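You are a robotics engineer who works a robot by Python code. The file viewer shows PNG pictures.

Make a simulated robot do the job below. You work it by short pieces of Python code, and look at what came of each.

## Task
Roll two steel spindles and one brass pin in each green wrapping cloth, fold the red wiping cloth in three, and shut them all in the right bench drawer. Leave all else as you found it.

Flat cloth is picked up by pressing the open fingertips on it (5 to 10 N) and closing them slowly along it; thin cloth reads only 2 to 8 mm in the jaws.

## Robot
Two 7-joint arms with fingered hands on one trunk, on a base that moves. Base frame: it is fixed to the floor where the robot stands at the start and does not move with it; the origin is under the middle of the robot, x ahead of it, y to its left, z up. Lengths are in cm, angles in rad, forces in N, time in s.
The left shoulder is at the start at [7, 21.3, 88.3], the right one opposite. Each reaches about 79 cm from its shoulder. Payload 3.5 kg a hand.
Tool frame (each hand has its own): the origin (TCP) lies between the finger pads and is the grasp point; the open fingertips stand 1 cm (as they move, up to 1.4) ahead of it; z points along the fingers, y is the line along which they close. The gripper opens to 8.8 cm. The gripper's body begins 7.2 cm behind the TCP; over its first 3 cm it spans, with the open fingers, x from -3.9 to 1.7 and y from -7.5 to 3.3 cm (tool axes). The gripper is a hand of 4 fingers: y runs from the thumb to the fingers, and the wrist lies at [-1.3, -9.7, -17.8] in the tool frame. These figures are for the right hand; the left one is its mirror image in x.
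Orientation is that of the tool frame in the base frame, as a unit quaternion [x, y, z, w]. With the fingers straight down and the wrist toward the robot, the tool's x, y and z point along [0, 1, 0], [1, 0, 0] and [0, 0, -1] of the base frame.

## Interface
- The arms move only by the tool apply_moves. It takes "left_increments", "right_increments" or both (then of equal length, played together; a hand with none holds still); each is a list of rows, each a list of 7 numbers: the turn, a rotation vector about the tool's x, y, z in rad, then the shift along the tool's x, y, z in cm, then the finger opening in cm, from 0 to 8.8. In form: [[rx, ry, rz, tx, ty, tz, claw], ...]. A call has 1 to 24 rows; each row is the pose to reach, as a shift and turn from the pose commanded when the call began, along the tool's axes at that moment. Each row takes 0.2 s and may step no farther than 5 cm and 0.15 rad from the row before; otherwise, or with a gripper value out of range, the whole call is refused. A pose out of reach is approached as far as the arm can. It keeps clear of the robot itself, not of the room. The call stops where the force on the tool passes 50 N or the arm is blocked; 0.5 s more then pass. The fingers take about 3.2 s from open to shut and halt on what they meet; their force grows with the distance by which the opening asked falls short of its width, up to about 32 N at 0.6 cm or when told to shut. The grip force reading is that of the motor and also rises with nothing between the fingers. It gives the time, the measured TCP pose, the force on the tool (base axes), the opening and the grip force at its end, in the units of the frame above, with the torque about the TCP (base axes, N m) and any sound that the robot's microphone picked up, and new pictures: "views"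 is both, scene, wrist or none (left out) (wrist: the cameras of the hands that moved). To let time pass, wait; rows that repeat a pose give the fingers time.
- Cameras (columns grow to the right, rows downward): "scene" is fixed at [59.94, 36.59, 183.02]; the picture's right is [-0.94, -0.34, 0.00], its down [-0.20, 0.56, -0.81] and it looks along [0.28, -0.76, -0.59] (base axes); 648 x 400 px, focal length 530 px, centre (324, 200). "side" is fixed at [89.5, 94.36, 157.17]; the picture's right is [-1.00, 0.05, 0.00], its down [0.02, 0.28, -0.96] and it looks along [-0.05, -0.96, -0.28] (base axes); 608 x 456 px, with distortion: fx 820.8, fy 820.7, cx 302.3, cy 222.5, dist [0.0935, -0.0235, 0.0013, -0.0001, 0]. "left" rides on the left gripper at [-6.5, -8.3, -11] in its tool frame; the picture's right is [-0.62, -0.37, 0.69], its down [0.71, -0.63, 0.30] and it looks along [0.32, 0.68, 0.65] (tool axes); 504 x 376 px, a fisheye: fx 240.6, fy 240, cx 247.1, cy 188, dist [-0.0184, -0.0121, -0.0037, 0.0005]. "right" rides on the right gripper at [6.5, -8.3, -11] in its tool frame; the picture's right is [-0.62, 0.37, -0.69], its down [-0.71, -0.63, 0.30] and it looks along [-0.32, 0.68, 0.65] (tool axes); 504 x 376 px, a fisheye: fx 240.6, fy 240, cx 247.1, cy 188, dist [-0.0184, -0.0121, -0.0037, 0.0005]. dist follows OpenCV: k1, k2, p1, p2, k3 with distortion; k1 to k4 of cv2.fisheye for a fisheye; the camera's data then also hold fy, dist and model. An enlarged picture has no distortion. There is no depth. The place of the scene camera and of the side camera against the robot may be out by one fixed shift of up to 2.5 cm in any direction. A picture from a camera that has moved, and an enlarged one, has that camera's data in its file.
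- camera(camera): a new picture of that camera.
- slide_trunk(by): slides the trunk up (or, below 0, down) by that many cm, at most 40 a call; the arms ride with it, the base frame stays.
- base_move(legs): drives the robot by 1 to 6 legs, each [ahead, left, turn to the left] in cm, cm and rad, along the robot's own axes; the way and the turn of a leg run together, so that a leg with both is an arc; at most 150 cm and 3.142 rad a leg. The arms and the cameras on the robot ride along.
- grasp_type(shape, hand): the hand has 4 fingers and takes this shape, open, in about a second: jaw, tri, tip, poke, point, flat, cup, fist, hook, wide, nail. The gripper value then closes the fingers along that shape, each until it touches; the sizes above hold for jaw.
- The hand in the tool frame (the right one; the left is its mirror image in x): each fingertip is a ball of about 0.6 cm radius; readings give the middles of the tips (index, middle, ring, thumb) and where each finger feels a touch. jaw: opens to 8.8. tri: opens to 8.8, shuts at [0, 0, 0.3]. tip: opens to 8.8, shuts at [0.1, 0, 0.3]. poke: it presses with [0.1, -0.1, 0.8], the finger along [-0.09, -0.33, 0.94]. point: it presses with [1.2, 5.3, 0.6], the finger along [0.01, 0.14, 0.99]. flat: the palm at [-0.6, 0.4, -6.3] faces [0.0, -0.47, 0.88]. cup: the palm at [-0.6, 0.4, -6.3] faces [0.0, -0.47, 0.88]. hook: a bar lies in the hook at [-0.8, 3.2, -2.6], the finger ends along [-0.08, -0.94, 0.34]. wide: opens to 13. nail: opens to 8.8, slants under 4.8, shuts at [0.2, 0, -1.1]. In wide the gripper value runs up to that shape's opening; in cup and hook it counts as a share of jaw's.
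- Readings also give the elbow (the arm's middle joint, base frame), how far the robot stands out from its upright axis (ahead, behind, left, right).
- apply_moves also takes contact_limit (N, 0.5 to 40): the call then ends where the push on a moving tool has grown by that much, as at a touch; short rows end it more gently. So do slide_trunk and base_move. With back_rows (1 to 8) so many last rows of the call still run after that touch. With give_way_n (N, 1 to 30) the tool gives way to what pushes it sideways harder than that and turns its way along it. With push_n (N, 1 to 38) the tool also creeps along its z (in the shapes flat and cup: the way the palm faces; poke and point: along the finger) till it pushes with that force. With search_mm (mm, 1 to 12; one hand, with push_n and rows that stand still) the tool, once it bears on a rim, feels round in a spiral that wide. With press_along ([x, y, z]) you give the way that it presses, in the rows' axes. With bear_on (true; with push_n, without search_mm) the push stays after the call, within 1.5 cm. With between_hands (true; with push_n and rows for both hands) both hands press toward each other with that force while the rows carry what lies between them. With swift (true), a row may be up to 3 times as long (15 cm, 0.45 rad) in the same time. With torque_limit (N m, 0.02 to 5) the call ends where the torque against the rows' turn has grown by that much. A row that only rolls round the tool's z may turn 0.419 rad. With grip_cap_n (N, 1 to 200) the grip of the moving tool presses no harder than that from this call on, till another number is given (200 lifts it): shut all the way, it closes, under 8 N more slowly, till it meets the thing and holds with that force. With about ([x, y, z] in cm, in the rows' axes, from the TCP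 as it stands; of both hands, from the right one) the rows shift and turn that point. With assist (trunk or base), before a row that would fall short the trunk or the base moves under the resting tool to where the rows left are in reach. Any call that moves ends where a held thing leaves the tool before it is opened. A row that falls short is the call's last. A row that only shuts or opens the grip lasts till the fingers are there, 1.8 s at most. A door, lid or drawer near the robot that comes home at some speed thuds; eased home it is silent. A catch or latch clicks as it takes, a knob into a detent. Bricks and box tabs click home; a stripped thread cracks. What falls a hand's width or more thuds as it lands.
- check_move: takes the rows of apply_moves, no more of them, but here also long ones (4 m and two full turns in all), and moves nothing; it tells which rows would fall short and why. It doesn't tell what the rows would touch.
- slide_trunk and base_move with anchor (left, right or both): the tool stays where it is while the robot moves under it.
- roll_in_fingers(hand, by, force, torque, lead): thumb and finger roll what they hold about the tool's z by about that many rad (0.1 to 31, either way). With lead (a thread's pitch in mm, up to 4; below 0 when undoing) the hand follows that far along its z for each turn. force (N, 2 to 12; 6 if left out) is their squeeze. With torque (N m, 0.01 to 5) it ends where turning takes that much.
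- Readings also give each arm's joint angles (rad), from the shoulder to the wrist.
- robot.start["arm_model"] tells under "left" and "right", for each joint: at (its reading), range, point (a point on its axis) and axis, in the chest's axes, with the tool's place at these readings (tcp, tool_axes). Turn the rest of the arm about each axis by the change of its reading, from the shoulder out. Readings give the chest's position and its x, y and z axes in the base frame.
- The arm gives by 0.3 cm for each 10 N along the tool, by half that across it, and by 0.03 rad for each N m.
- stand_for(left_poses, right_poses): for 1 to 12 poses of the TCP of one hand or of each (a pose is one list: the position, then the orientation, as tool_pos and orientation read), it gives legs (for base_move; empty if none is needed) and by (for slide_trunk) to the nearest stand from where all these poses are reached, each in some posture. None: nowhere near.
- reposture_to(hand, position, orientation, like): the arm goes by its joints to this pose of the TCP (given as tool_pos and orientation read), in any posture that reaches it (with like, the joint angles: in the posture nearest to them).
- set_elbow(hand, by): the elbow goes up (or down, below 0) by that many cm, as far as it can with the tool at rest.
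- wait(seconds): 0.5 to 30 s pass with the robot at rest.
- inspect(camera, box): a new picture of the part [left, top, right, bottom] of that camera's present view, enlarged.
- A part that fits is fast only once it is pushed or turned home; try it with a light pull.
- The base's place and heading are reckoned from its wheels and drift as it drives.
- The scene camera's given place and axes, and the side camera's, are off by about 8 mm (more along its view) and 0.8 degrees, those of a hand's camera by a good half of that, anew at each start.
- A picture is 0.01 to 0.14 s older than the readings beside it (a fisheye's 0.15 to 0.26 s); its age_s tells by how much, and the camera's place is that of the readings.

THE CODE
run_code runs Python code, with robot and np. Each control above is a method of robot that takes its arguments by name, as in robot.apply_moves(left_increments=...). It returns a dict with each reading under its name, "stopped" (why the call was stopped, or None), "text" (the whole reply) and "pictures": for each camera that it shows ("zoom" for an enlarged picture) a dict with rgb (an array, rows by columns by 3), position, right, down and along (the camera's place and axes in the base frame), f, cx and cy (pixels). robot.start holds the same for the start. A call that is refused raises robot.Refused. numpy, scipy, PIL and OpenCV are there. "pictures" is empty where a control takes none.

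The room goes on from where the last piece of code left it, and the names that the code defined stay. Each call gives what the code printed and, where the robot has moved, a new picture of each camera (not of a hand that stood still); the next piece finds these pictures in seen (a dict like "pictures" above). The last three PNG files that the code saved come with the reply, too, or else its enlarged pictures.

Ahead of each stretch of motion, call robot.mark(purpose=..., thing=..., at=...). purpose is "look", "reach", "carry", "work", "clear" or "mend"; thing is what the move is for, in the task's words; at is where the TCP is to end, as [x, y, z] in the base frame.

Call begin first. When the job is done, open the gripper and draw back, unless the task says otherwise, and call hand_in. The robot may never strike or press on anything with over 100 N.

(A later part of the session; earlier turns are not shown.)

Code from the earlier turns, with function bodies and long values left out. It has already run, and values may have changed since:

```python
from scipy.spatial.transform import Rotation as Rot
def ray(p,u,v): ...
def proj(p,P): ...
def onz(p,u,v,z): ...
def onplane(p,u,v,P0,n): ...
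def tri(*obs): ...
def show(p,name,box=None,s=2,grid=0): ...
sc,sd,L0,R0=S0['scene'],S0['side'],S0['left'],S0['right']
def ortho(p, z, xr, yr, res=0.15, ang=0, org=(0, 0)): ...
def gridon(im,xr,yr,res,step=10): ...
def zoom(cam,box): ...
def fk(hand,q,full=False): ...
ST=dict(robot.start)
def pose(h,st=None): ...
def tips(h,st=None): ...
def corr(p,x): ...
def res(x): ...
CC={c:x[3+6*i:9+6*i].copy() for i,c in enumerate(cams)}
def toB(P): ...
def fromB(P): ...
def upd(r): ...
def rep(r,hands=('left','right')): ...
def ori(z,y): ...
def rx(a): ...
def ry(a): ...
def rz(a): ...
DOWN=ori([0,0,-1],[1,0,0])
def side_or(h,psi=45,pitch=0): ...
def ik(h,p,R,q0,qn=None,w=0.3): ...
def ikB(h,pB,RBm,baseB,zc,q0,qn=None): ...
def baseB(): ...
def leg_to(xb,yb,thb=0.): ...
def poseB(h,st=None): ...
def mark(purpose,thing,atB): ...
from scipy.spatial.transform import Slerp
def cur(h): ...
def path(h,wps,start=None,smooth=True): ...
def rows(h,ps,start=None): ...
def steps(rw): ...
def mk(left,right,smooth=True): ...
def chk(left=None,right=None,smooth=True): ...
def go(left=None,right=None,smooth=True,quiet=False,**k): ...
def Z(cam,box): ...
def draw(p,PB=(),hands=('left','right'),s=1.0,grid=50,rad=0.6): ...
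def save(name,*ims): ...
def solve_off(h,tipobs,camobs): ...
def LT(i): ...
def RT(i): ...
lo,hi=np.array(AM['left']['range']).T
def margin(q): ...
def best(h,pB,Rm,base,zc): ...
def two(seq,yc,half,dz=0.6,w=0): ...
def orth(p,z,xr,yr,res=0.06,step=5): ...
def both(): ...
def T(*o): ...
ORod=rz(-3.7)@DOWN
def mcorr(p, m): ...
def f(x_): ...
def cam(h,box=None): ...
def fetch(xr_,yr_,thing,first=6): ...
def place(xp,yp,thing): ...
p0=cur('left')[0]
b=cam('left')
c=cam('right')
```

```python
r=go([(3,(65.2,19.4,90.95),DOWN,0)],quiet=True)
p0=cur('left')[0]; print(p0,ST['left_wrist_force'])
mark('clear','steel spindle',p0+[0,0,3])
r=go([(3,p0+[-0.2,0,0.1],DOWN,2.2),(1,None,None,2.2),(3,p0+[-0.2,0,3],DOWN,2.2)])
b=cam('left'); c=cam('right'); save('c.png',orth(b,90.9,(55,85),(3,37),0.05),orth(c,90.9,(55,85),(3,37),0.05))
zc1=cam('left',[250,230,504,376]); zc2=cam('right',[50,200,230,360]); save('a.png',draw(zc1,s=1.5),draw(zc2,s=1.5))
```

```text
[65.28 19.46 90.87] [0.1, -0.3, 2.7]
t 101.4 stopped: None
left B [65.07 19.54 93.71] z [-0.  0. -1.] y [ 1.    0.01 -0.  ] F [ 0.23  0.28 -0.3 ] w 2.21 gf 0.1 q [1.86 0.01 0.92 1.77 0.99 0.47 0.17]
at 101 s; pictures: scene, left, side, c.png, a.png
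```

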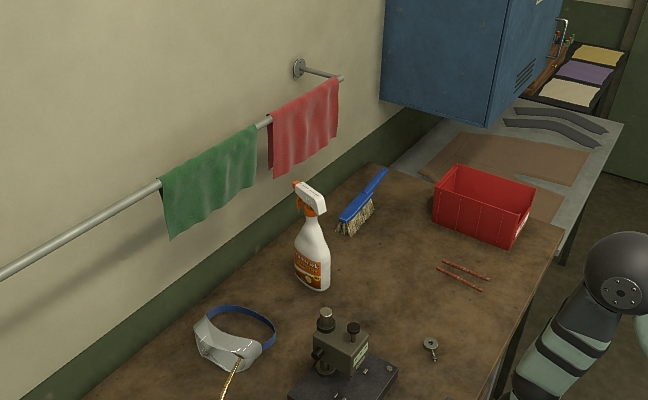

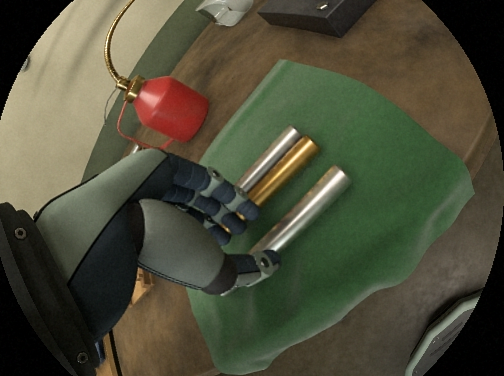

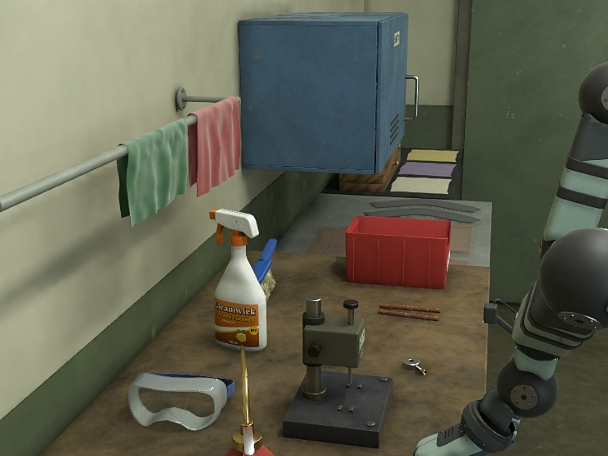

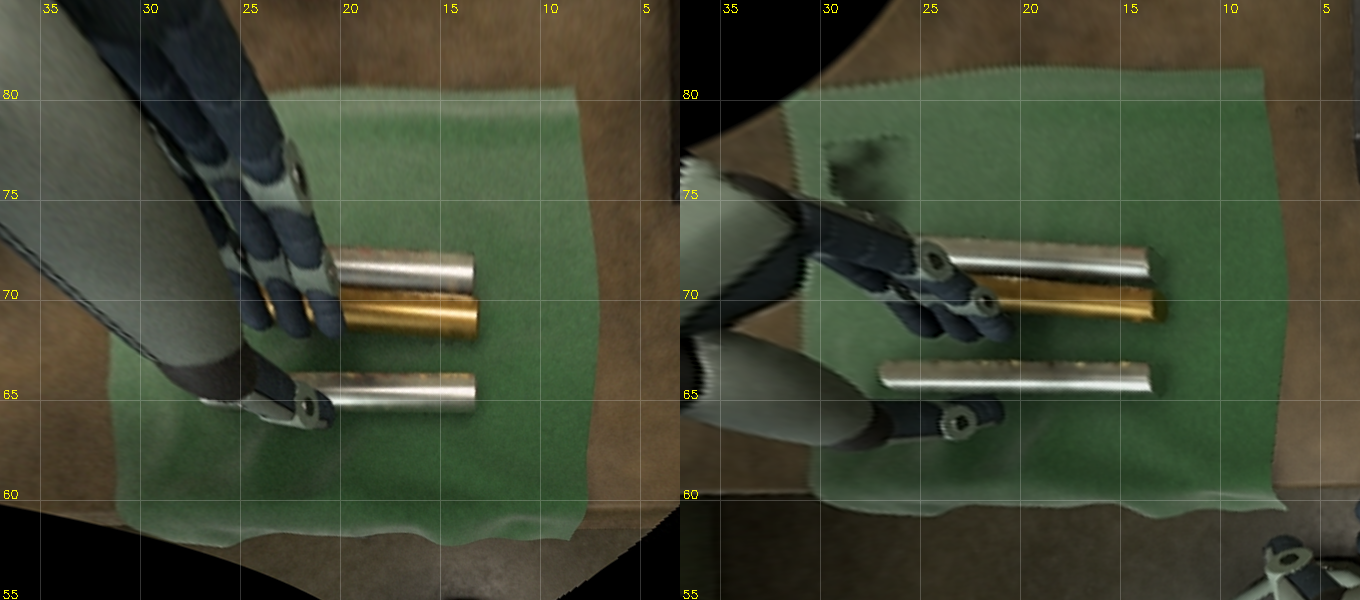

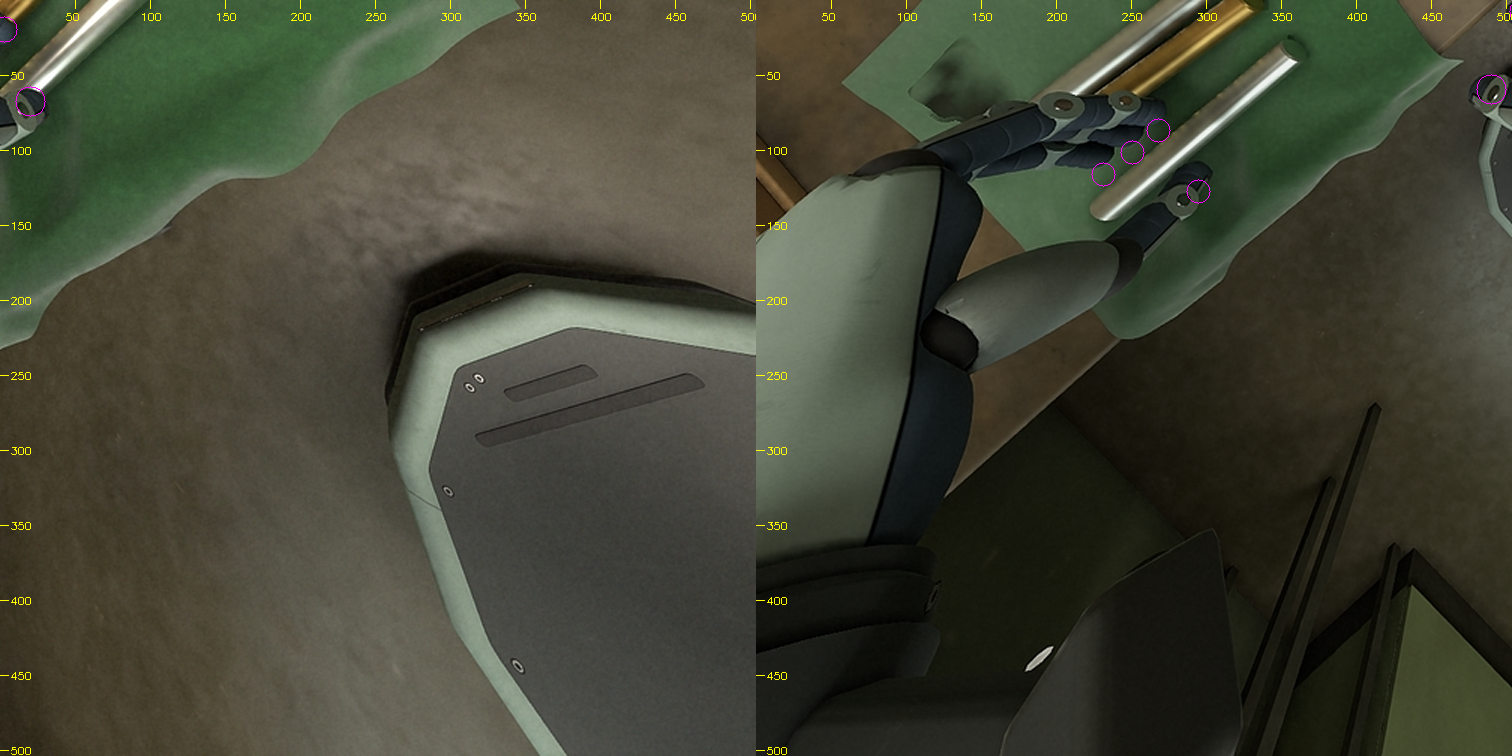

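```python
zs=corr(L0,CC['L']); zt=zoom  # start picture of the left camera
for a_ in[(350,117),(358,130),(300,151),(309,165)]: print(toB(onplane(zs,*a_,fromB([59.9,0,0]),fromB([1,0,0]))))
for a_ in[(250,43),(226,55),(300,120),(277,135)]: print('R',toB(onplane(R0,*a_,fromB([60.4,0,0]),fromB([1,0,0]))))
OH=ry(-60)@DOWN
def sl(R0_,R1_,t): return Slerp([0,1],Rot.from_matrix([R0_,R1_]))(t).as_matrix()
chk([(6,(60,27,96),ry(-25)@DOWN,3),(8,(57,28.8,88),OH,3)],[(7,(56,6,93),sl(cur('right')[1],OH,0.5),3),(7,(57,10.2,88),OH,3)])
for h,yy in(('left',28.8),('right',10.2)):
    q=np.array(ST[h+'_joint angles']); p0,R0_,_=cur(h)
    for t in np.linspace(0.2,1,5):
        q,e,J=ikB(h,p0+(np.array([59,yy,88])-p0)*t,sl(R0_,OH,t),baseB()[:2],125.2,q)
    print(h,q,e,J[3]+[15.3,18.5,125.2],J[5]+[15.3,18.5,125.2])
```

```text
[59.9  -2.01 89.74]
[59.9  -1.88 87.13]
[59.9   4.56 90.02]
[59.9   5.29 87.  ]
R [ 60.4  -19.17  89.38]
R [ 60.4  -18.25  85.65]
R [ 60.4  -30.38  89.59]
R [ 60.4  -30.64  85.97]
{'left_increments': (14, (np.float64(2.13), np.float64(0.076))), 'right_increments': (14, (np.float64(1.14), np.float64(0.148)))}
left hand would fall short: row 7, 8, 9, 10, 11, 12, 13, 14 (row 7: joint 2, 5 at its end (1 is at the shoulder); short by 0.9 cm and 0.105 rad; another posture of the arm reaches the last pose; with assist the robot looks for a place from which the rows are in reach)
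right hand would fall short: row 7, 8, 9, 10, 11, 12, 13, 14 (row 7: the arm would meet the robot's body; short by 0.7 cm and 0.14 rad; another posture of the arm reaches the last pose; with assist the robot looks for a place from which the rows are in reach)
left fingertips at the last pose, as now bent (base frame): [[63.8, 10.9, 89.2], [64.2, 12.3, 89.3], [64.3, 13.6, 89.4], [62.2, 11.8, 86.3]]
right fingertips at the last pose, as now bent (base frame): [[58.9, -5.9, 89.5], [58.5, -7.2, 89.5], [57.9, -8.5, 89.7], [56.9, -5.8, 86.1]]
left [ 1.41 -0.07  0.24  1.83  0.    1.99 -0.25] 1.9890622538790645 [ 50.67  37.1  117.77] [40.91 30.54 90.68]
right [ 1.39 -0.09  0.28  1.81  0.    1.99 -0.29] 1.945739047858777 [ 50.49   0.76 117.39] [40.85  8.34 90.52]
at 101 s; pictures: scene, side
```

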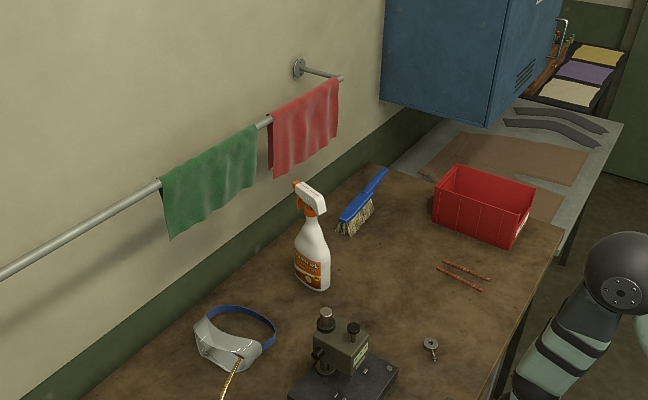

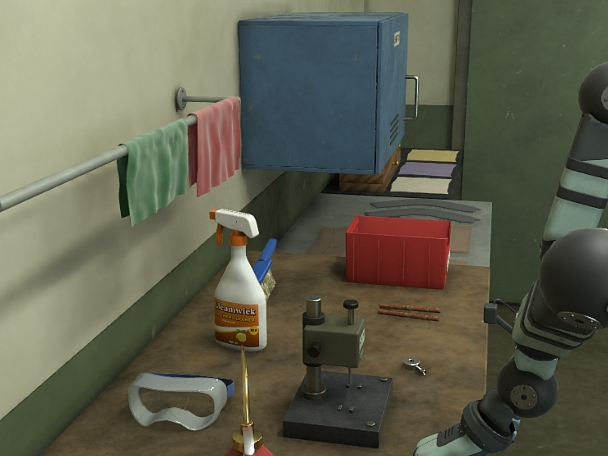

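```python
mark('work','steel spindles and brass pin',[66.8,19.3,91.0])
r=go([(6,(66.9,19.3,93.6),DOWN,8.8),(6,(68.65,19.1,93.0),DOWN,8.8)],quiet=True)
r=go([(3,(68.7,19.1,91.05),DOWN,8.8)],contact_limit=5)
print(ST['left_fingertips'])
b=cam('left'); c=cam('right'); save('c.png',orth(b,90.9,(55,85),(3,37),0.05),orth(c,90.9,(55,85),(3,37),0.05))
```

```text
t 105.8 stopped: None
left B [68.68 19.02 91.09] z [-0. -0. -1.] y [ 1. -0. -0.] F [ 0.22 -0.04 -0.1 ] w 8.19 gf 0.1 q [ 1.78 -0.01  0.88  1.57  0.88  0.44  0.01]
[[-0.55, 4.79, 0.32], [0.93, 4.85, 0.3], [2.26, 4.96, -0.01], [-0.02, -5.04, 0.07]]
at 106 s; pictures: scene, left, side, c.png
```

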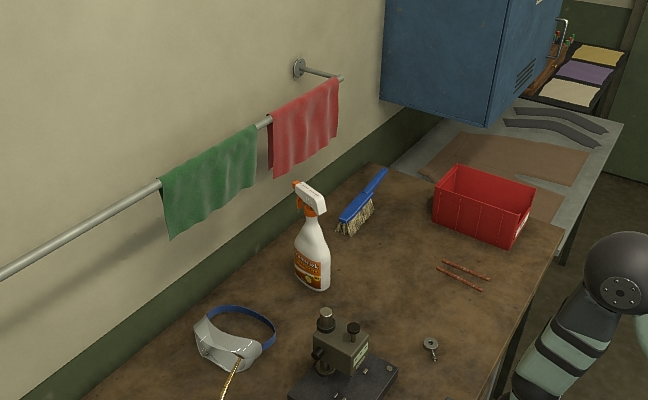

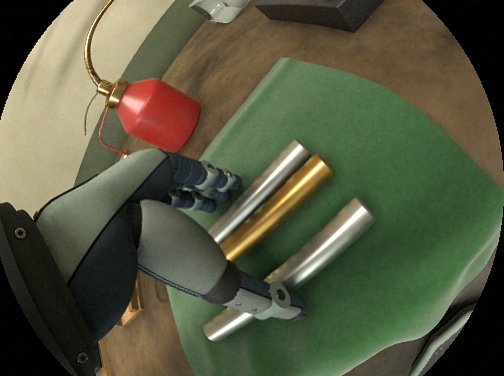

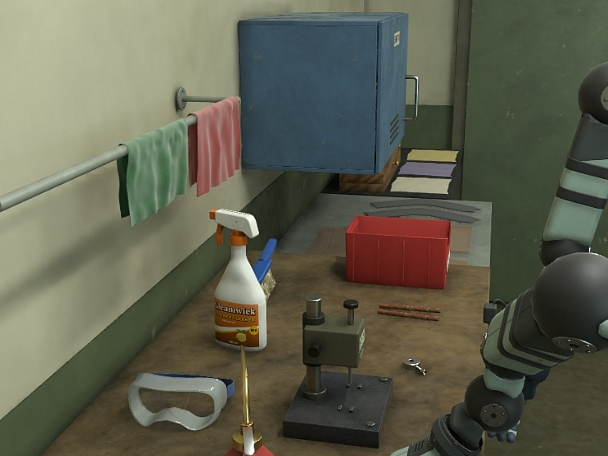

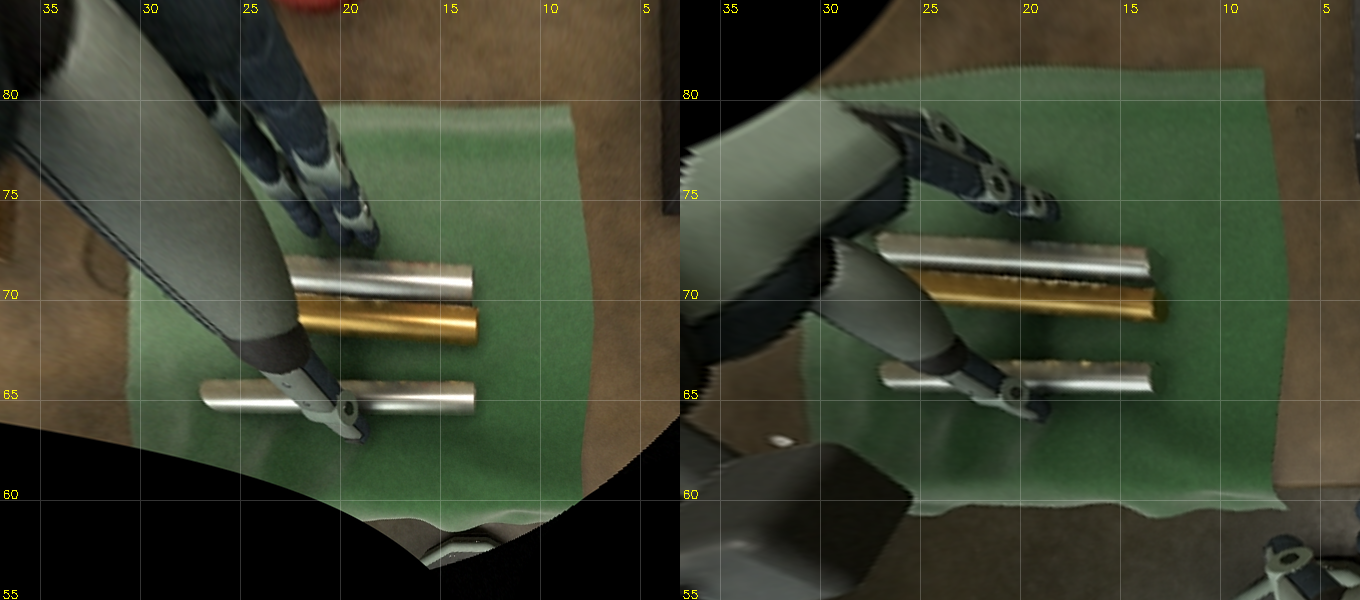

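```python
ws=np.linspace(8.8,4.9,11)[1:]
Lw=[(1,(68.7-(8.8-w)/2*0.95,19.1,91.05),DOWN,float(w)) for w in ws]+[(1,None,None,4.9)]
r=go(Lw,smooth=False,grip_cap_n=6)
b=cam('left'); c=cam('right'); save('c.png',orth(b,90.9,(55,85),(3,37),0.05),orth(c,90.9,(55,85),(3,37),0.05))
```

```text
t 111.1 stopped: None
left B [66.94 19.12 91.08] z [-0. -0. -1.] y [ 1. -0. -0.] F [ 1.28  0.27 -0.3 ] w 4.83 gf 0.0 q [ 1.79 -0.01  0.89  1.64  0.92  0.48  0.07]
left_touch [[-0.36, 2.62, 0.37], [0.86, 2.71, 0.31], None, [-0.13, -2.39, 0.24]]
['left_touch: [[-0.36, 2.62, 0.37], [0.86, 2.71, 0.31], -, [-0.13, -2.39, 0.24]]']
at 112 s; pictures: scene, left, side, c.png
```

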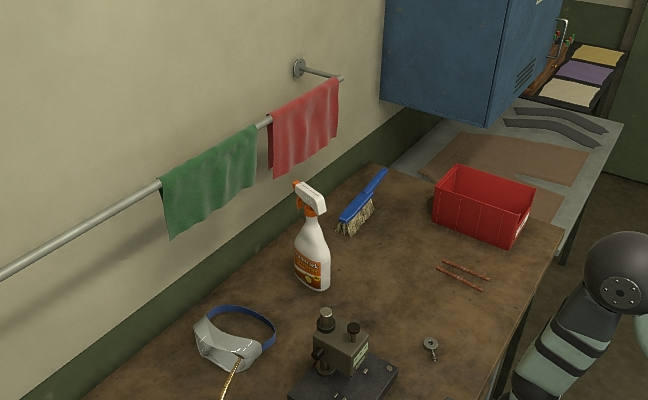

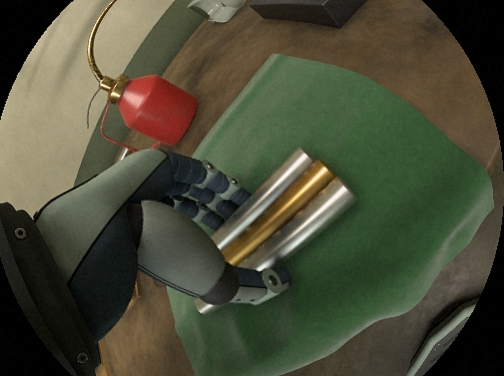

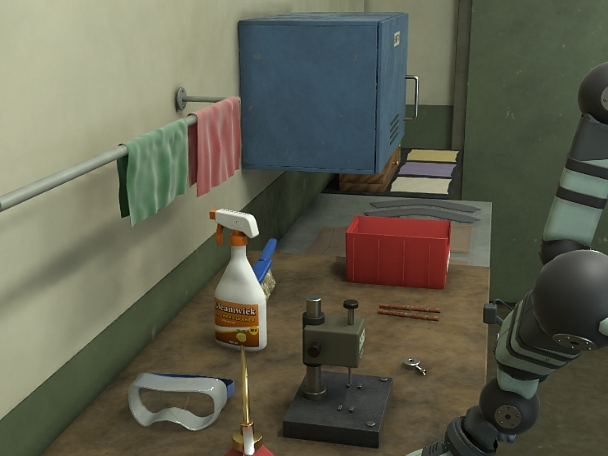

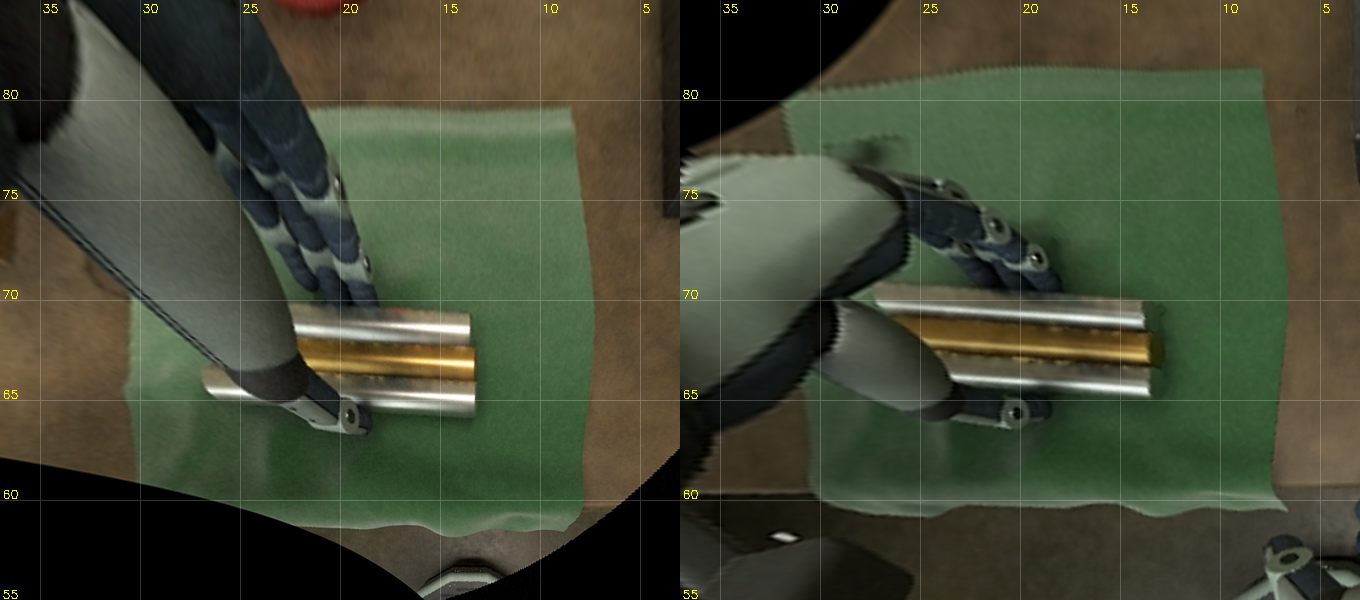

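```python
def follow(h,seq,base,zc,q=None,verbose=False):
    q=np.array(ST[h+'_joint angles']) if q is None else q
    out=[]; mid=(lo+hi)/2
    pr,Rr=seq[0]
    for p_,R_ in seq:
        for t in np.linspace(0.25,1,4):
            q,e,J=ik(h,np.array(pr)+(np.array(p_)-pr)*t-[base[0],base[1],zc],sl(Rr,R_,t),q,q+0.15*(np.array([2.0,0.5,0.6,1.4,0.3,0.5,0])-q))
        pr,Rr=np.array(p_),R_; out.append((round(float(margin(q)),2),round(float(e),1)))
        if verbose: print(q)
    return out
for bx in(2,6,10):
  for zc in(108,116,125):
    print(bx,zc,follow('left',[((58,28.8,96),DOWN),((59,28.8,88),ry(-50)@DOWN),((60,28.8,96),ry(-20)@DOWN),((70,28.8,92),ry(20)@DOWN),((61,19,87),ry(-28)@DOWN),((84,19,87),ry(-28)@DOWN)],(bx,18.5),zc))
p0=cur('left')[0]
mark('clear','steel spindles and brass pin',[67,27,97])
r=go([(2,p0,DOWN,5.7),(3,p0+[0,0.5,3],DOWN,5.7),(3,(67,27,97),ry(-5)@DOWN,4.5)])
```

```text
2 108 [(0.56, 0.0), (0.45, 0.0), (0.47, 0.0), (0.21, 0.0), (0.04, 0.0), (0.02, 2.6)]
2 116 [(0.66, 0.0), (0.41, 0.0), (0.61, 0.0), (0.21, 0.0), (0.04, 0.0), (0.02, 4.4)]
2 125 [(0.63, 0.0), (0.39, 0.0), (0.6, 0.0), (0.16, 0.7), (0.02, 7.3), (0.03, 7.6)]
6 108 [(0.52, 0.0), (0.02, 1.4), (0.4, 0.0), (0.3, 0.0), (0.12, 0.0), (0.03, 0.0)]
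6 116 [(0.56, 0.0), (0.02, 1.9), (0.42, 0.0), (0.31, 0.0), (0.12, 0.0), (0.02, 1.2)]
6 125 [(0.63, 0.0), (0.27, 0.0), (0.56, 0.0), (0.3, 0.0), (0.25, 0.0), (0.16, 4.3)]
10 108 [(0.42, 0.0), (0.02, 2.2), (0.25, 0.0), (0.42, 0.0), (0.06, 0.0), (0.15, 0.0)]
10 116 [(0.39, 0.0), (0.02, 2.9), (0.27, 0.0), (0.42, 0.0), (0.04, 0.0), (0.11, 0.0)]
10 125 [(0.47, 0.0), (0.09, 0.0), (0.26, 0.0), (0.49, 0.0), (0.4, 0.0), (0.16, 1.0)]
t 114.4 stopped: None
left B [66.89 27.04 96.94] z [ 0.09 -0.   -1.  ] y [ 1.   -0.    0.09] F [0.1  0.03 0.  ] w 4.52 gf 0.1 q [1.97 0.26 0.85 1.96 0.9  0.58 0.05]
at 114 s; pictures: scene, left, side
```

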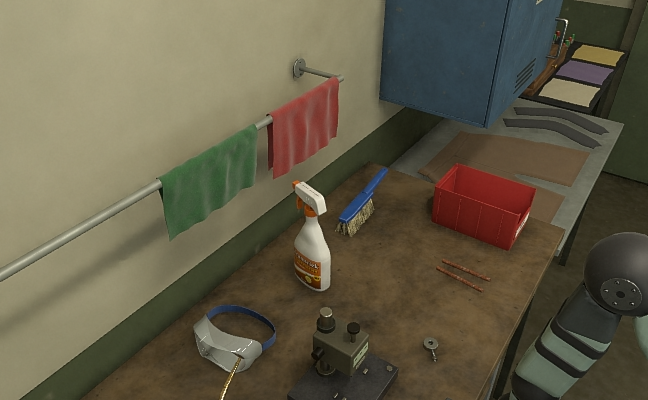

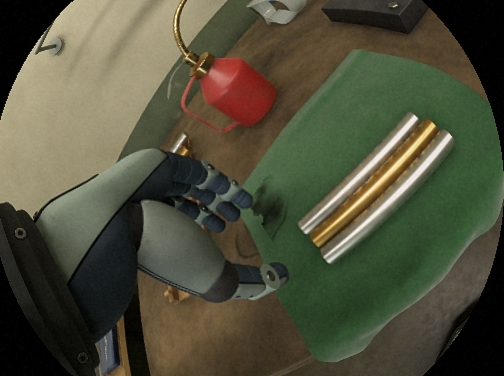

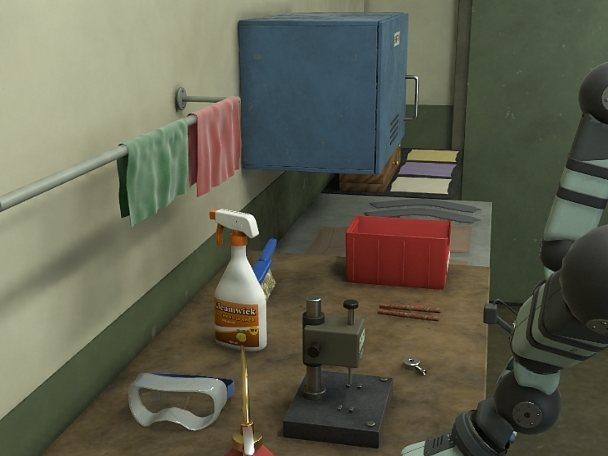

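```python
mark('reach','green wrapping cloth',[58,27,97])
r=upd(robot.base_move(legs=[leg_to(6,19)])); rep(r); print(baseB())
OH=ry(-50)@DOWN
Lw=[(6,(57,28.6,93),ry(-28)@DOWN,3.8),(6,(56.5,28.6,88.2),OH,3.8)]
Rw=[(7,(54,7.5,92),sl(cur('right')[1],OH,0.55),3.8),(7,(57,10.4,88.2),OH,3.8)]
Lw=[(7,)+w[1:] for w in Lw]
chk(Lw,Rw)
```

```text
t 116.1 stopped: None
left B [57.41 27.55 96.9 ] z [ 0.09 -0.   -1.  ] y [1.   0.   0.09] F [ 0.58  0.17 -0.3 ] w 4.52 gf 0.1 q [1.97 0.26 0.85 1.96 0.9  0.59 0.05]
right B [49.34  3.87 96.09] z [ 0.21  0.71 -0.67] y [ 0.22 -0.71 -0.67] F [-0.23 -0.28 -0.6 ] w 2.52 gf 0.0 q [ 2.33  0.07  0.02  2.23 -0.09  0.21  1.49]
[ 6.01 18.46 -0.01]
{'left_increments': (14, (np.float64(0.75), np.float64(0.057))), 'right_increments': (14, (np.float64(1.13), np.float64(0.155)))}
right hand would fall short: row 10, 11, 12, 13, 14 (row 10: joint 2, 5 at its end (1 is at the shoulder); short by 0.9 cm and 0.14 rad; another posture of the arm reaches the last pose; with assist the robot looks for a place from which the rows are in reach)
left fingertips at the last pose, as now bent (base frame): [[64.1, 10.6, 90.1], [64.5, 11.9, 90.3], [64.7, 13.3, 90.5], [60.6, 12.1, 85.9]]
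right fingertips at the last pose, as now bent (base frame): [[59.2, -5.8, 89.5], [58.8, -7.1, 89.5], [58.2, -8.4, 89.7], [56.6, -5.6, 86.5]]
at 116 s; pictures: scene, right, left, side
```

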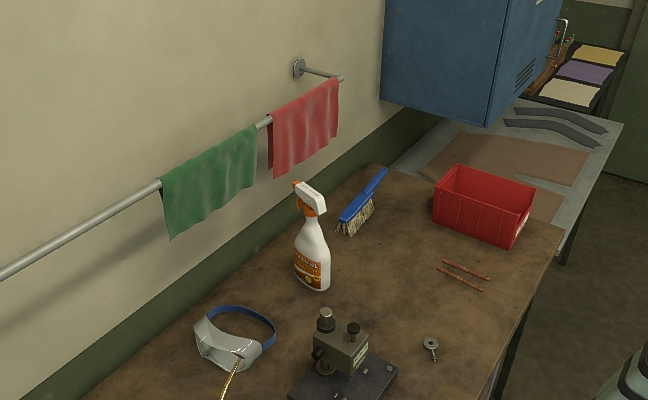

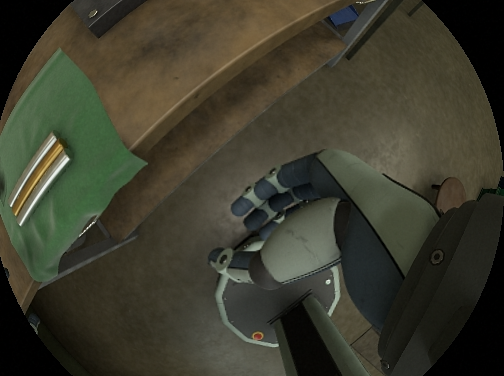

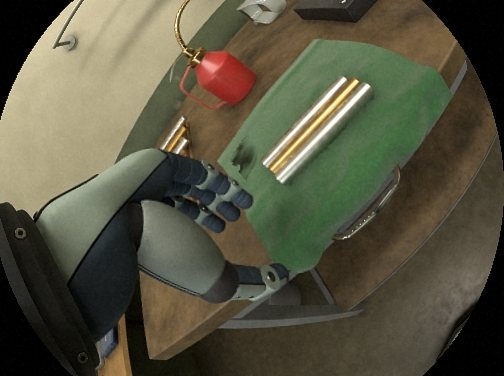

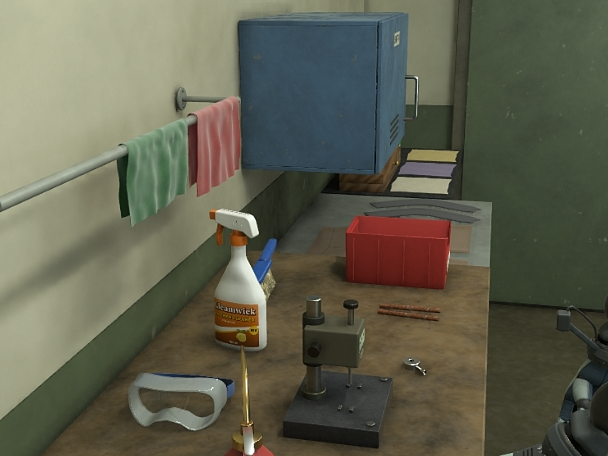

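```python
def chk(left=None,right=None,smooth=True):
    kw=mk(left,right,smooth); t=robot.check_move(**kw)['text']; print({k:(len(v),tuple(float(s_) for s_ in steps(v))) for k,v in kw.items()},[l for l in t.split('\n') if 'fingertips at' not in l])
Rc=cur('right')[1]
chk(None,[(12,(57,6,97),ry(-10)@DOWN,3.8),(8,(57,10.4,88.2),OH,3.8)])
chk(None,[(12,(57,0,93),ry(-30)@DOWN,3.8),(8,(57,10.4,88.2),OH,3.8)])
chk(None,[(8,(55,2,90),sl(Rc,OH,0.5),3.8),(8,(57,10.4,88.2),OH,3.8)])
chk(None,[(8,(55,2,90),sl(Rc,OH,0.5),3.8),(8,(57,10.4,88.2),ry(-40)@DOWN,3.8)])
chk(None,[(8,(55,2,90),sl(Rc,OH,0.5),3.8),(8,(57,10.4,88.2),rz(15)@OH,3.8)])
zh1=cam('left',[230,20,480,300]); zh2=cam('right',[0,100,190,300]); save('a.png',draw(zh1,s=1.5,hands=()),draw(zh2,s=1.5,hands=()))
```

```text
{'right_increments': (20, (1.73, 0.139))} ['every row is in reach']
{'right_increments': (20, (2.07, 0.15))} ['every row is in reach']
{'right_increments': (16, (1.66, 0.123))} ['every row is in reach']
{'right_increments': (16, (1.66, 0.123))} ['every row is in reach']
{'right_increments': (16, (1.66, 0.141))} ['every row is in reach']
at 116 s; pictures: scene, side, a.png
```

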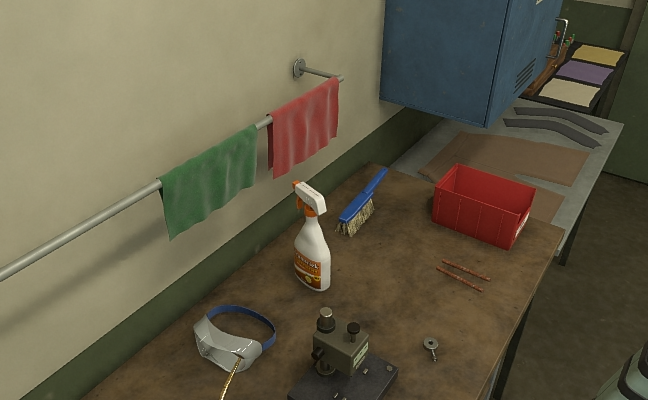

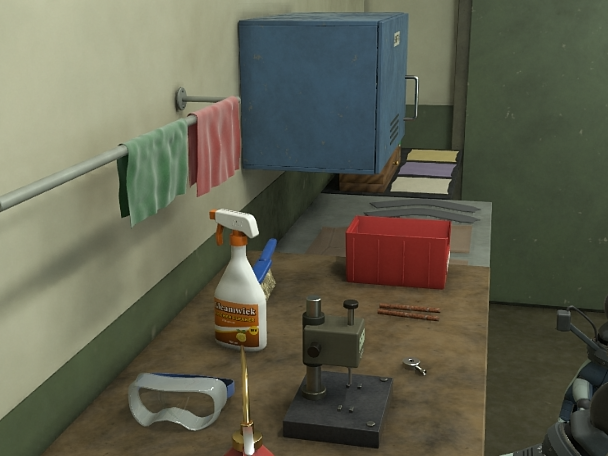

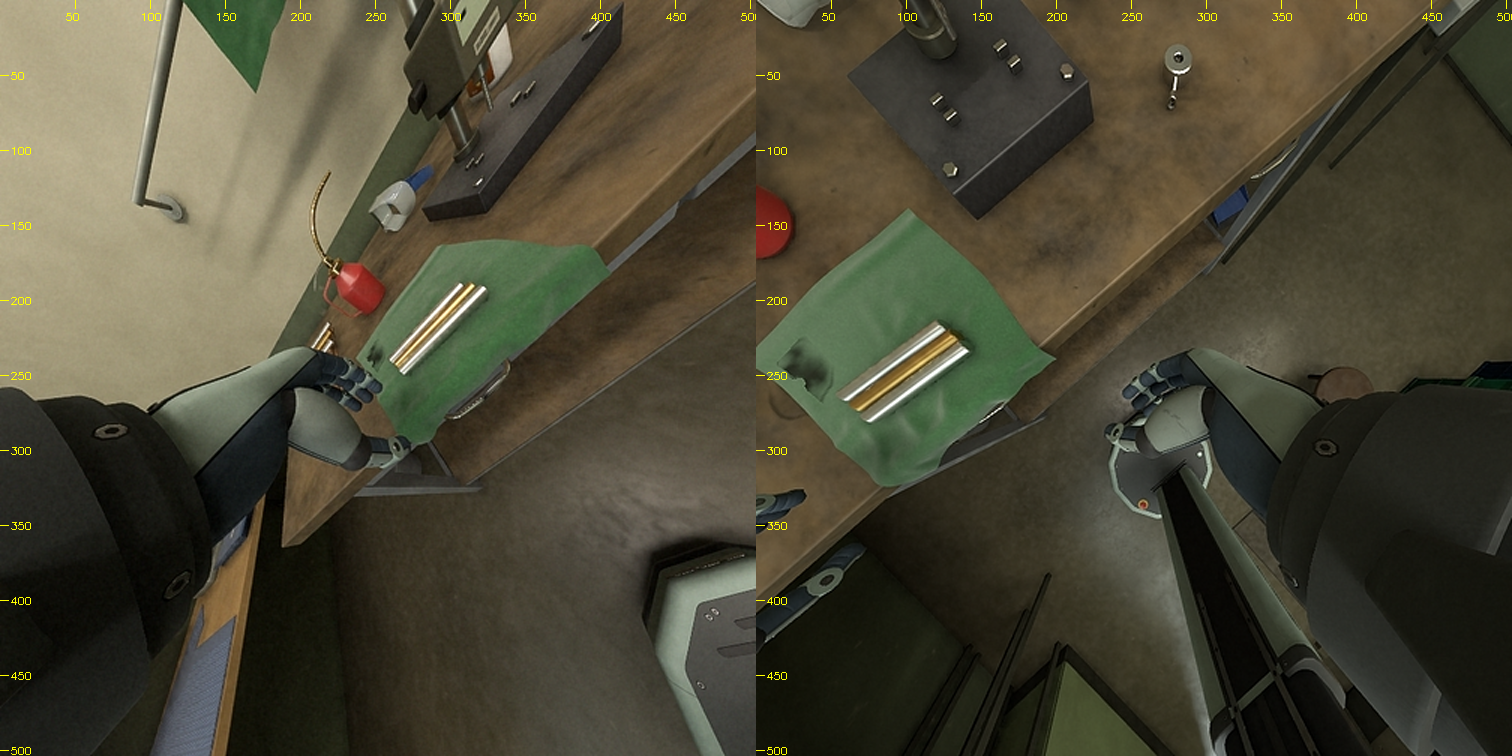

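```python
Lw=[(8,(56.5,28.4,92),ry(-30)@DOWN,4.0),(8,(55.5,28.6,88.4),OH,4.0)]
Rw=[(8,(54.5,2.5,90.5),sl(Rc,OH,0.5),4.0),(8,(56.2,10.4,88.4),OH,4.0)]
chk(Lw,Rw)
mark('reach','green wrapping cloth',Lw[-1][1])
r=go(Lw,Rw)
zh1=cam('left',[170,110,370,330]); zh2=cam('right',[130,110,330,330]); save('a.png',draw(zh1,s=1.5),draw(zh2,s=1.5))
```

```text
{'left_increments': (16, (0.71, 0.054)), 'right_increments': (16, (1.54, 0.123))} ['every row is in reach']
t 122.0 stopped: None
left B [55.54 28.55 88.42] z [ 0.77 -0.   -0.64] y [0.64 0.   0.77] F [ 0.58 -0.56  0.3 ] w 4.01 gf 0.0 q [1.24 0.21 0.85 1.71 1.11 1.96 0.27]
right B [56.19 10.45 88.51] z [ 0.77 -0.   -0.64] y [0.64 0.   0.77] F [-0.72 -0.73 -0.1 ] w 3.91 gf 0.1 q [1.26 0.18 0.83 1.69 1.1  1.92 0.27]
at 122 s; pictures: scene, right, left, side, a.png
```

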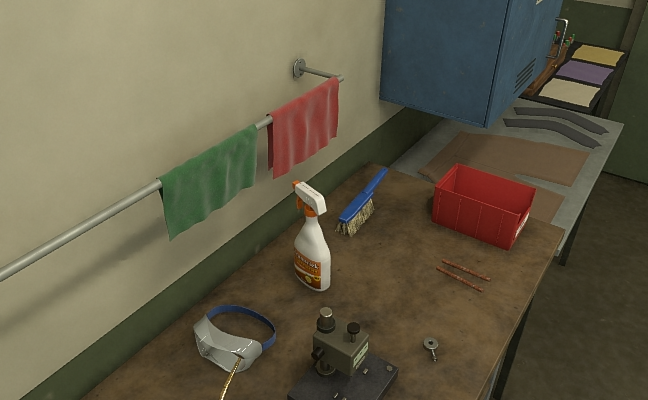

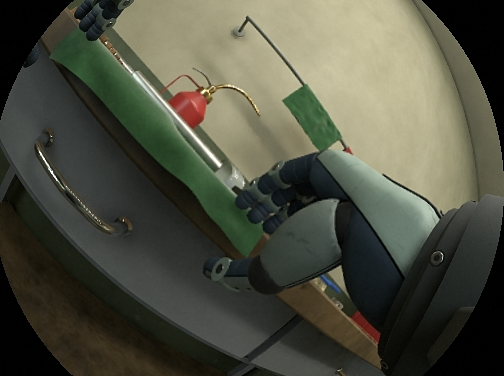

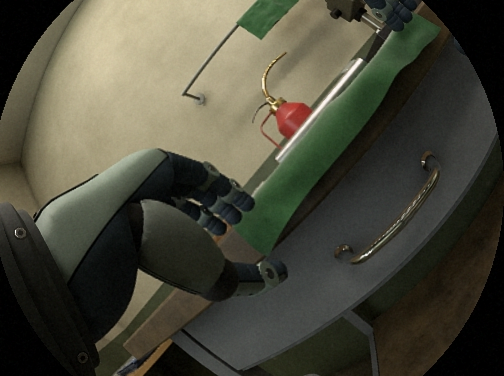

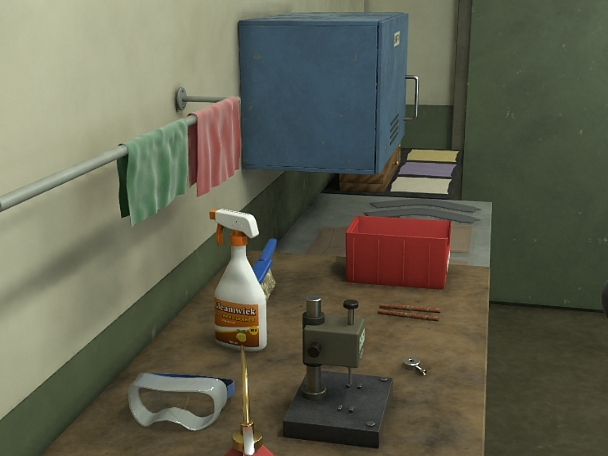

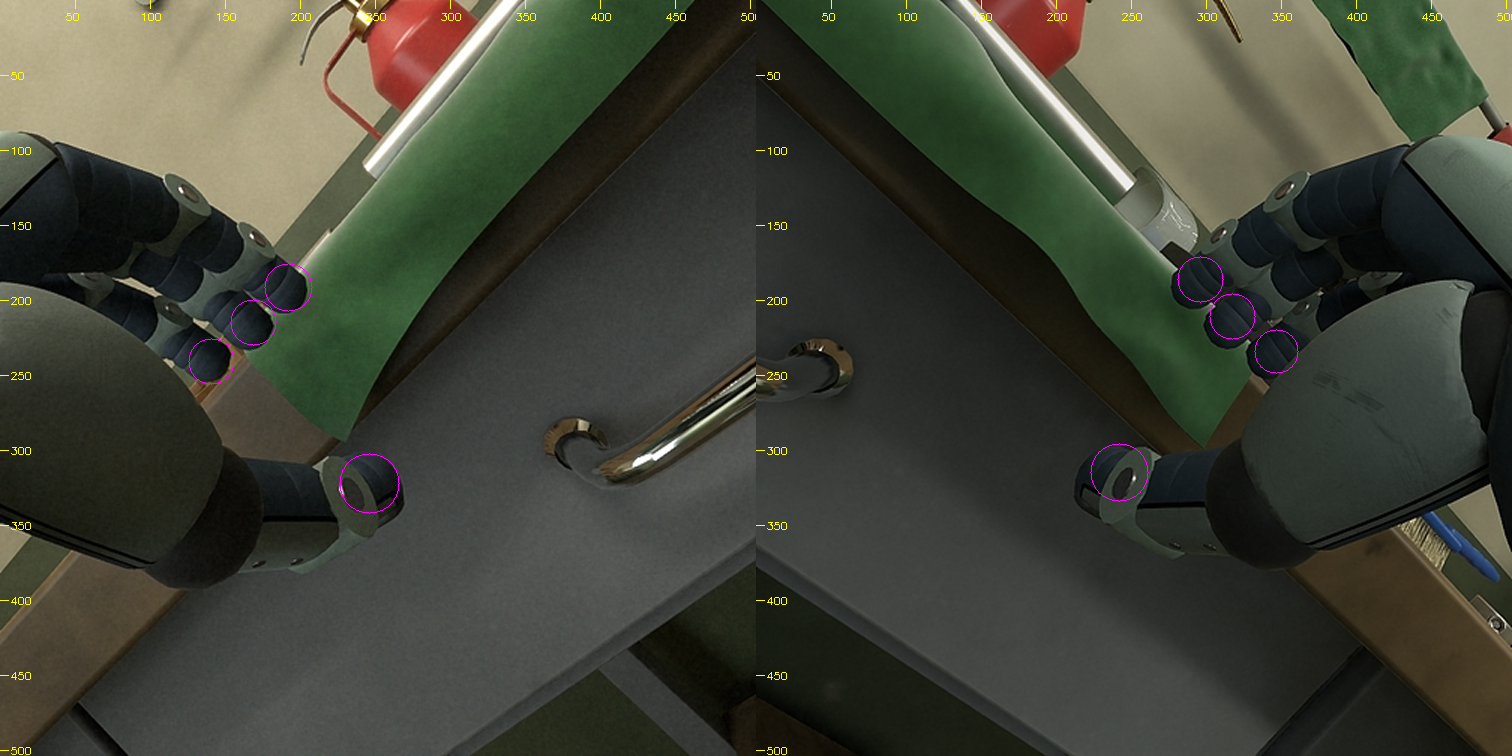

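```python
zk1=cam('left',[340,0,460,80]); zk2=cam('right',[20,0,140,100]); save('a.png',draw(zk1,s=1.5),draw(zk2,s=1.5))
b=cam('left'); c=cam('right')
print('hem L',T((zh1,230,294),(c,50,57)),'hem R',T((zh2,298,298),(b,439,29)))
print('handle L',T((zh1,383,296),(c,48,137)),'handle R',T((zh2,45,243),(b,427,160)))
print('rod ends',T((zh1,246,113),(c,136,73)),T((zh2,250,122),(b,360,63)))
for xx in(59.5,60,60.5):
  print(xx,[toB(onplane(zh1,*a_,fromB([xx,0,0]),fromB([1,0,0]))) for a_ in[(50,470),(500,25),(230,294),(160,237),(20,395),(300,183)]])
  print('  ',[toB(onplane(zh2,*a_,fromB([xx,0,0]),fromB([1,0,0]))) for a_ in[(500,515),(10,65),(298,298),(328,250),(500,420),(220,205)]])
```

```text
hem L (array([63.05, 32.94, 85.44]), [0.05, 0.05]) hem R (array([58.18,  7.42, 87.61]), [0.17, 0.17])
handle L (array([69.22, 29.07, 78.19]), [0.13, 0.13]) handle R (array([66.61, 14.72, 79.52]), [0.01, 0.01])
rod ends (array([68.65, 26.29, 91.33]), [0.22, 0.22]) (array([66.29, 12.4 , 91.42]), [0.05, 0.05])
59.5 [array([59.5 , 46.13, 85.99]), array([59.5 , 17.21, 86.37]), array([59.5 , 31.11, 86.13]), array([59.5 , 31.46, 89.99]), array([59.5 , 43.97, 89.88]), array([59.5 , 25.52, 87.34])]
   [array([ 59.5 , -12.85,  86.72]), array([59.5 , 20.4 , 86.01]), array([59.5 ,  6.59, 87.29]), array([59.5 ,  7.27, 89.64]), array([59.5 , -7.59, 90.34]), array([59.5 , 12.04, 87.69])]
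60 [array([60.  , 46.82, 85.9 ]), array([60.  , 17.06, 86.28]), array([60.  , 31.36, 86.04]), array([60.  , 31.73, 90.01]), array([60. , 44.6, 89.9]), array([60.  , 25.62, 87.29])]
   [array([ 60.  , -13.72,  86.65]), array([60.  , 20.5 , 85.92]), array([60.  ,  6.29, 87.23]), array([60.  ,  6.98, 89.65]), array([60.  , -8.31, 90.37]), array([60.  , 11.9 , 87.65])]
60.5 [array([60.5 , 47.51, 85.81]), array([60.5 , 16.92, 86.2 ]), array([60.5 , 31.62, 85.95]), array([60.5 , 32.  , 90.03]), array([60.5 , 45.23, 89.92]), array([60.5 , 25.71, 87.23])]
   [array([ 60.5 , -14.59,  86.58]), array([60.5 , 20.6 , 85.83]), array([60.5 ,  5.99, 87.18]), array([60.5 ,  6.7 , 89.67]), array([60.5 , -9.03, 90.41]), array([60.5 , 11.75, 87.6 ])]
at 122 s; pictures: a.png
```

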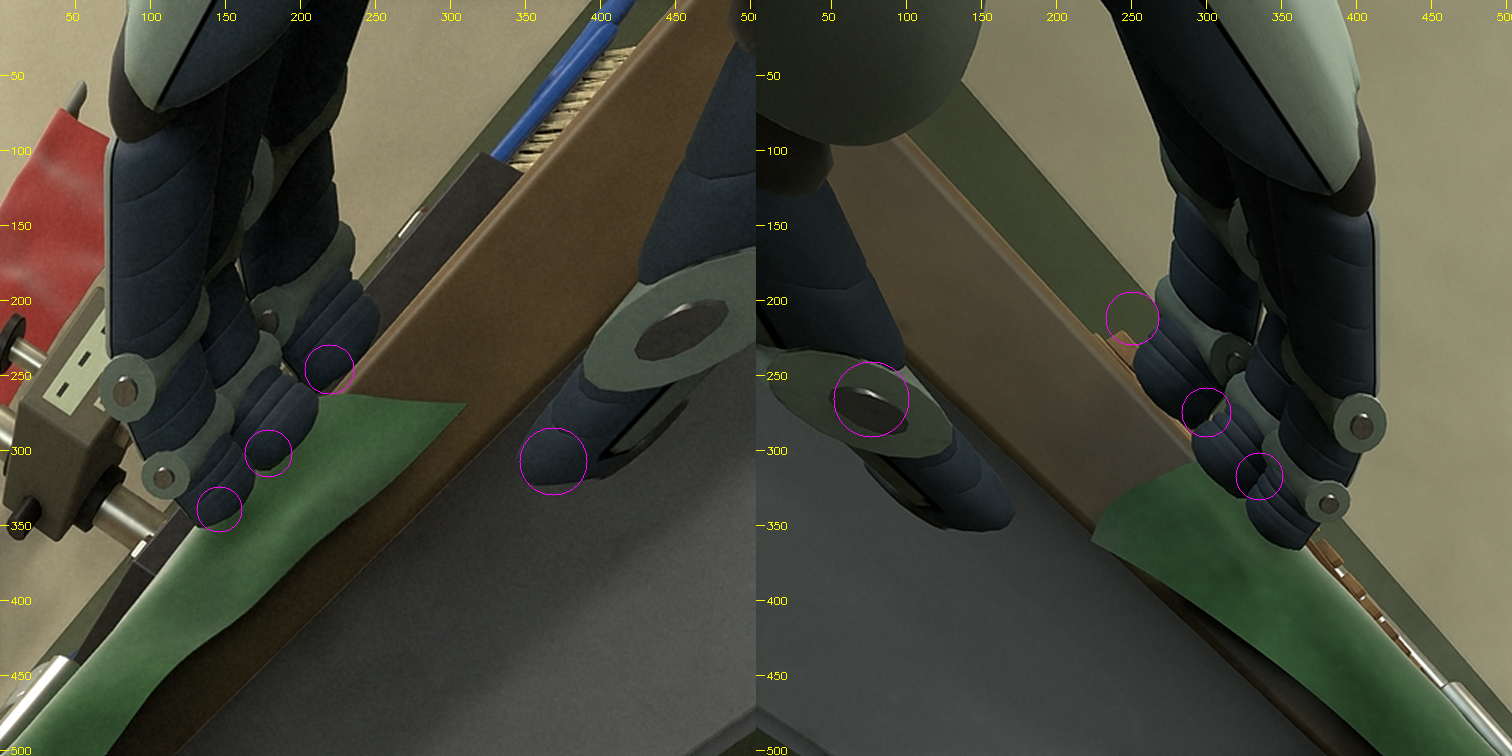

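```python
mark('reach','green wrapping cloth',[60.9,28.6,88.9])
r=go([(3,(57.5,28.6,89.2),OH,4.6),(4,(60.3,28.6,88.85),OH,4.6)],[(3,(58.2,10.2,89.6),OH,4.6),(4,(60.7,10.2,89.35),OH,4.6)],contact_limit=4)
if not r['stopped']:
    r=go([(3,None,None,4.6)],[(3,None,None,4.6)],push_n=2.5,press_along=[0,0.643,0.766])
print(toB(tips('left')),toB(tips('right')))
zh1=cam('left',[170,110,370,330]); zh2=cam('right',[130,110,330,330]); save('a.png',draw(zh1,s=1.5),draw(zh2,s=1.5))
zk1=cam('left',[340,0,460,80]); zk2=cam('right',[20,0,140,100]); save('b.png',draw(zk1,s=1.5,hands=()),draw(zk2,s=1.5,hands=()))
```

```text
t 125.1 stopped: None
left B [60.31 28.63 88.81] z [ 0.77  0.   -0.64] y [0.64 0.   0.77] F [ 0.65 -0.44  0.1 ] w 4.49 gf 0.1 q [1.36 0.08 0.7  1.57 1.11 1.75 0.42]
right B [60.64 10.2  89.24] z [ 0.77 -0.   -0.64] y [ 0.64 -0.    0.77] F [-0.6  -0.07  0.1 ] w 4.45 gf 0.0 q [1.38 0.07 0.69 1.58 1.1  1.73 0.41]
t 126.0 stopped: None
left B [60.56 28.65 88.8 ] z [ 0.76  0.   -0.64] y [0.64 0.   0.76] F [ 0.28 -0.23  0.2 ] w 4.49 gf 0.0 q [1.37 0.07 0.68 1.57 1.11 1.73 0.43]
right B [60.83 10.22 89.26] z [ 0.77 -0.   -0.64] y [ 0.64 -0.    0.77] F [-0.55 -0.26 -0.4 ] w 4.45 gf 0.1 q [1.38 0.06 0.69 1.57 1.1  1.72 0.41]
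[[62.79 28.22 90.74]
 [62.7  29.61 90.81]
 [62.37 30.96 90.98]
 [58.92 28.72 86.5 ]] [[62.84 10.75 91.19]
 [62.89  9.42 91.33]
 [62.68  7.87 91.4 ]
 [59.16 10.19 86.8 ]]
at 126 s; pictures: scene, right, left, side, a.png, b.png
```

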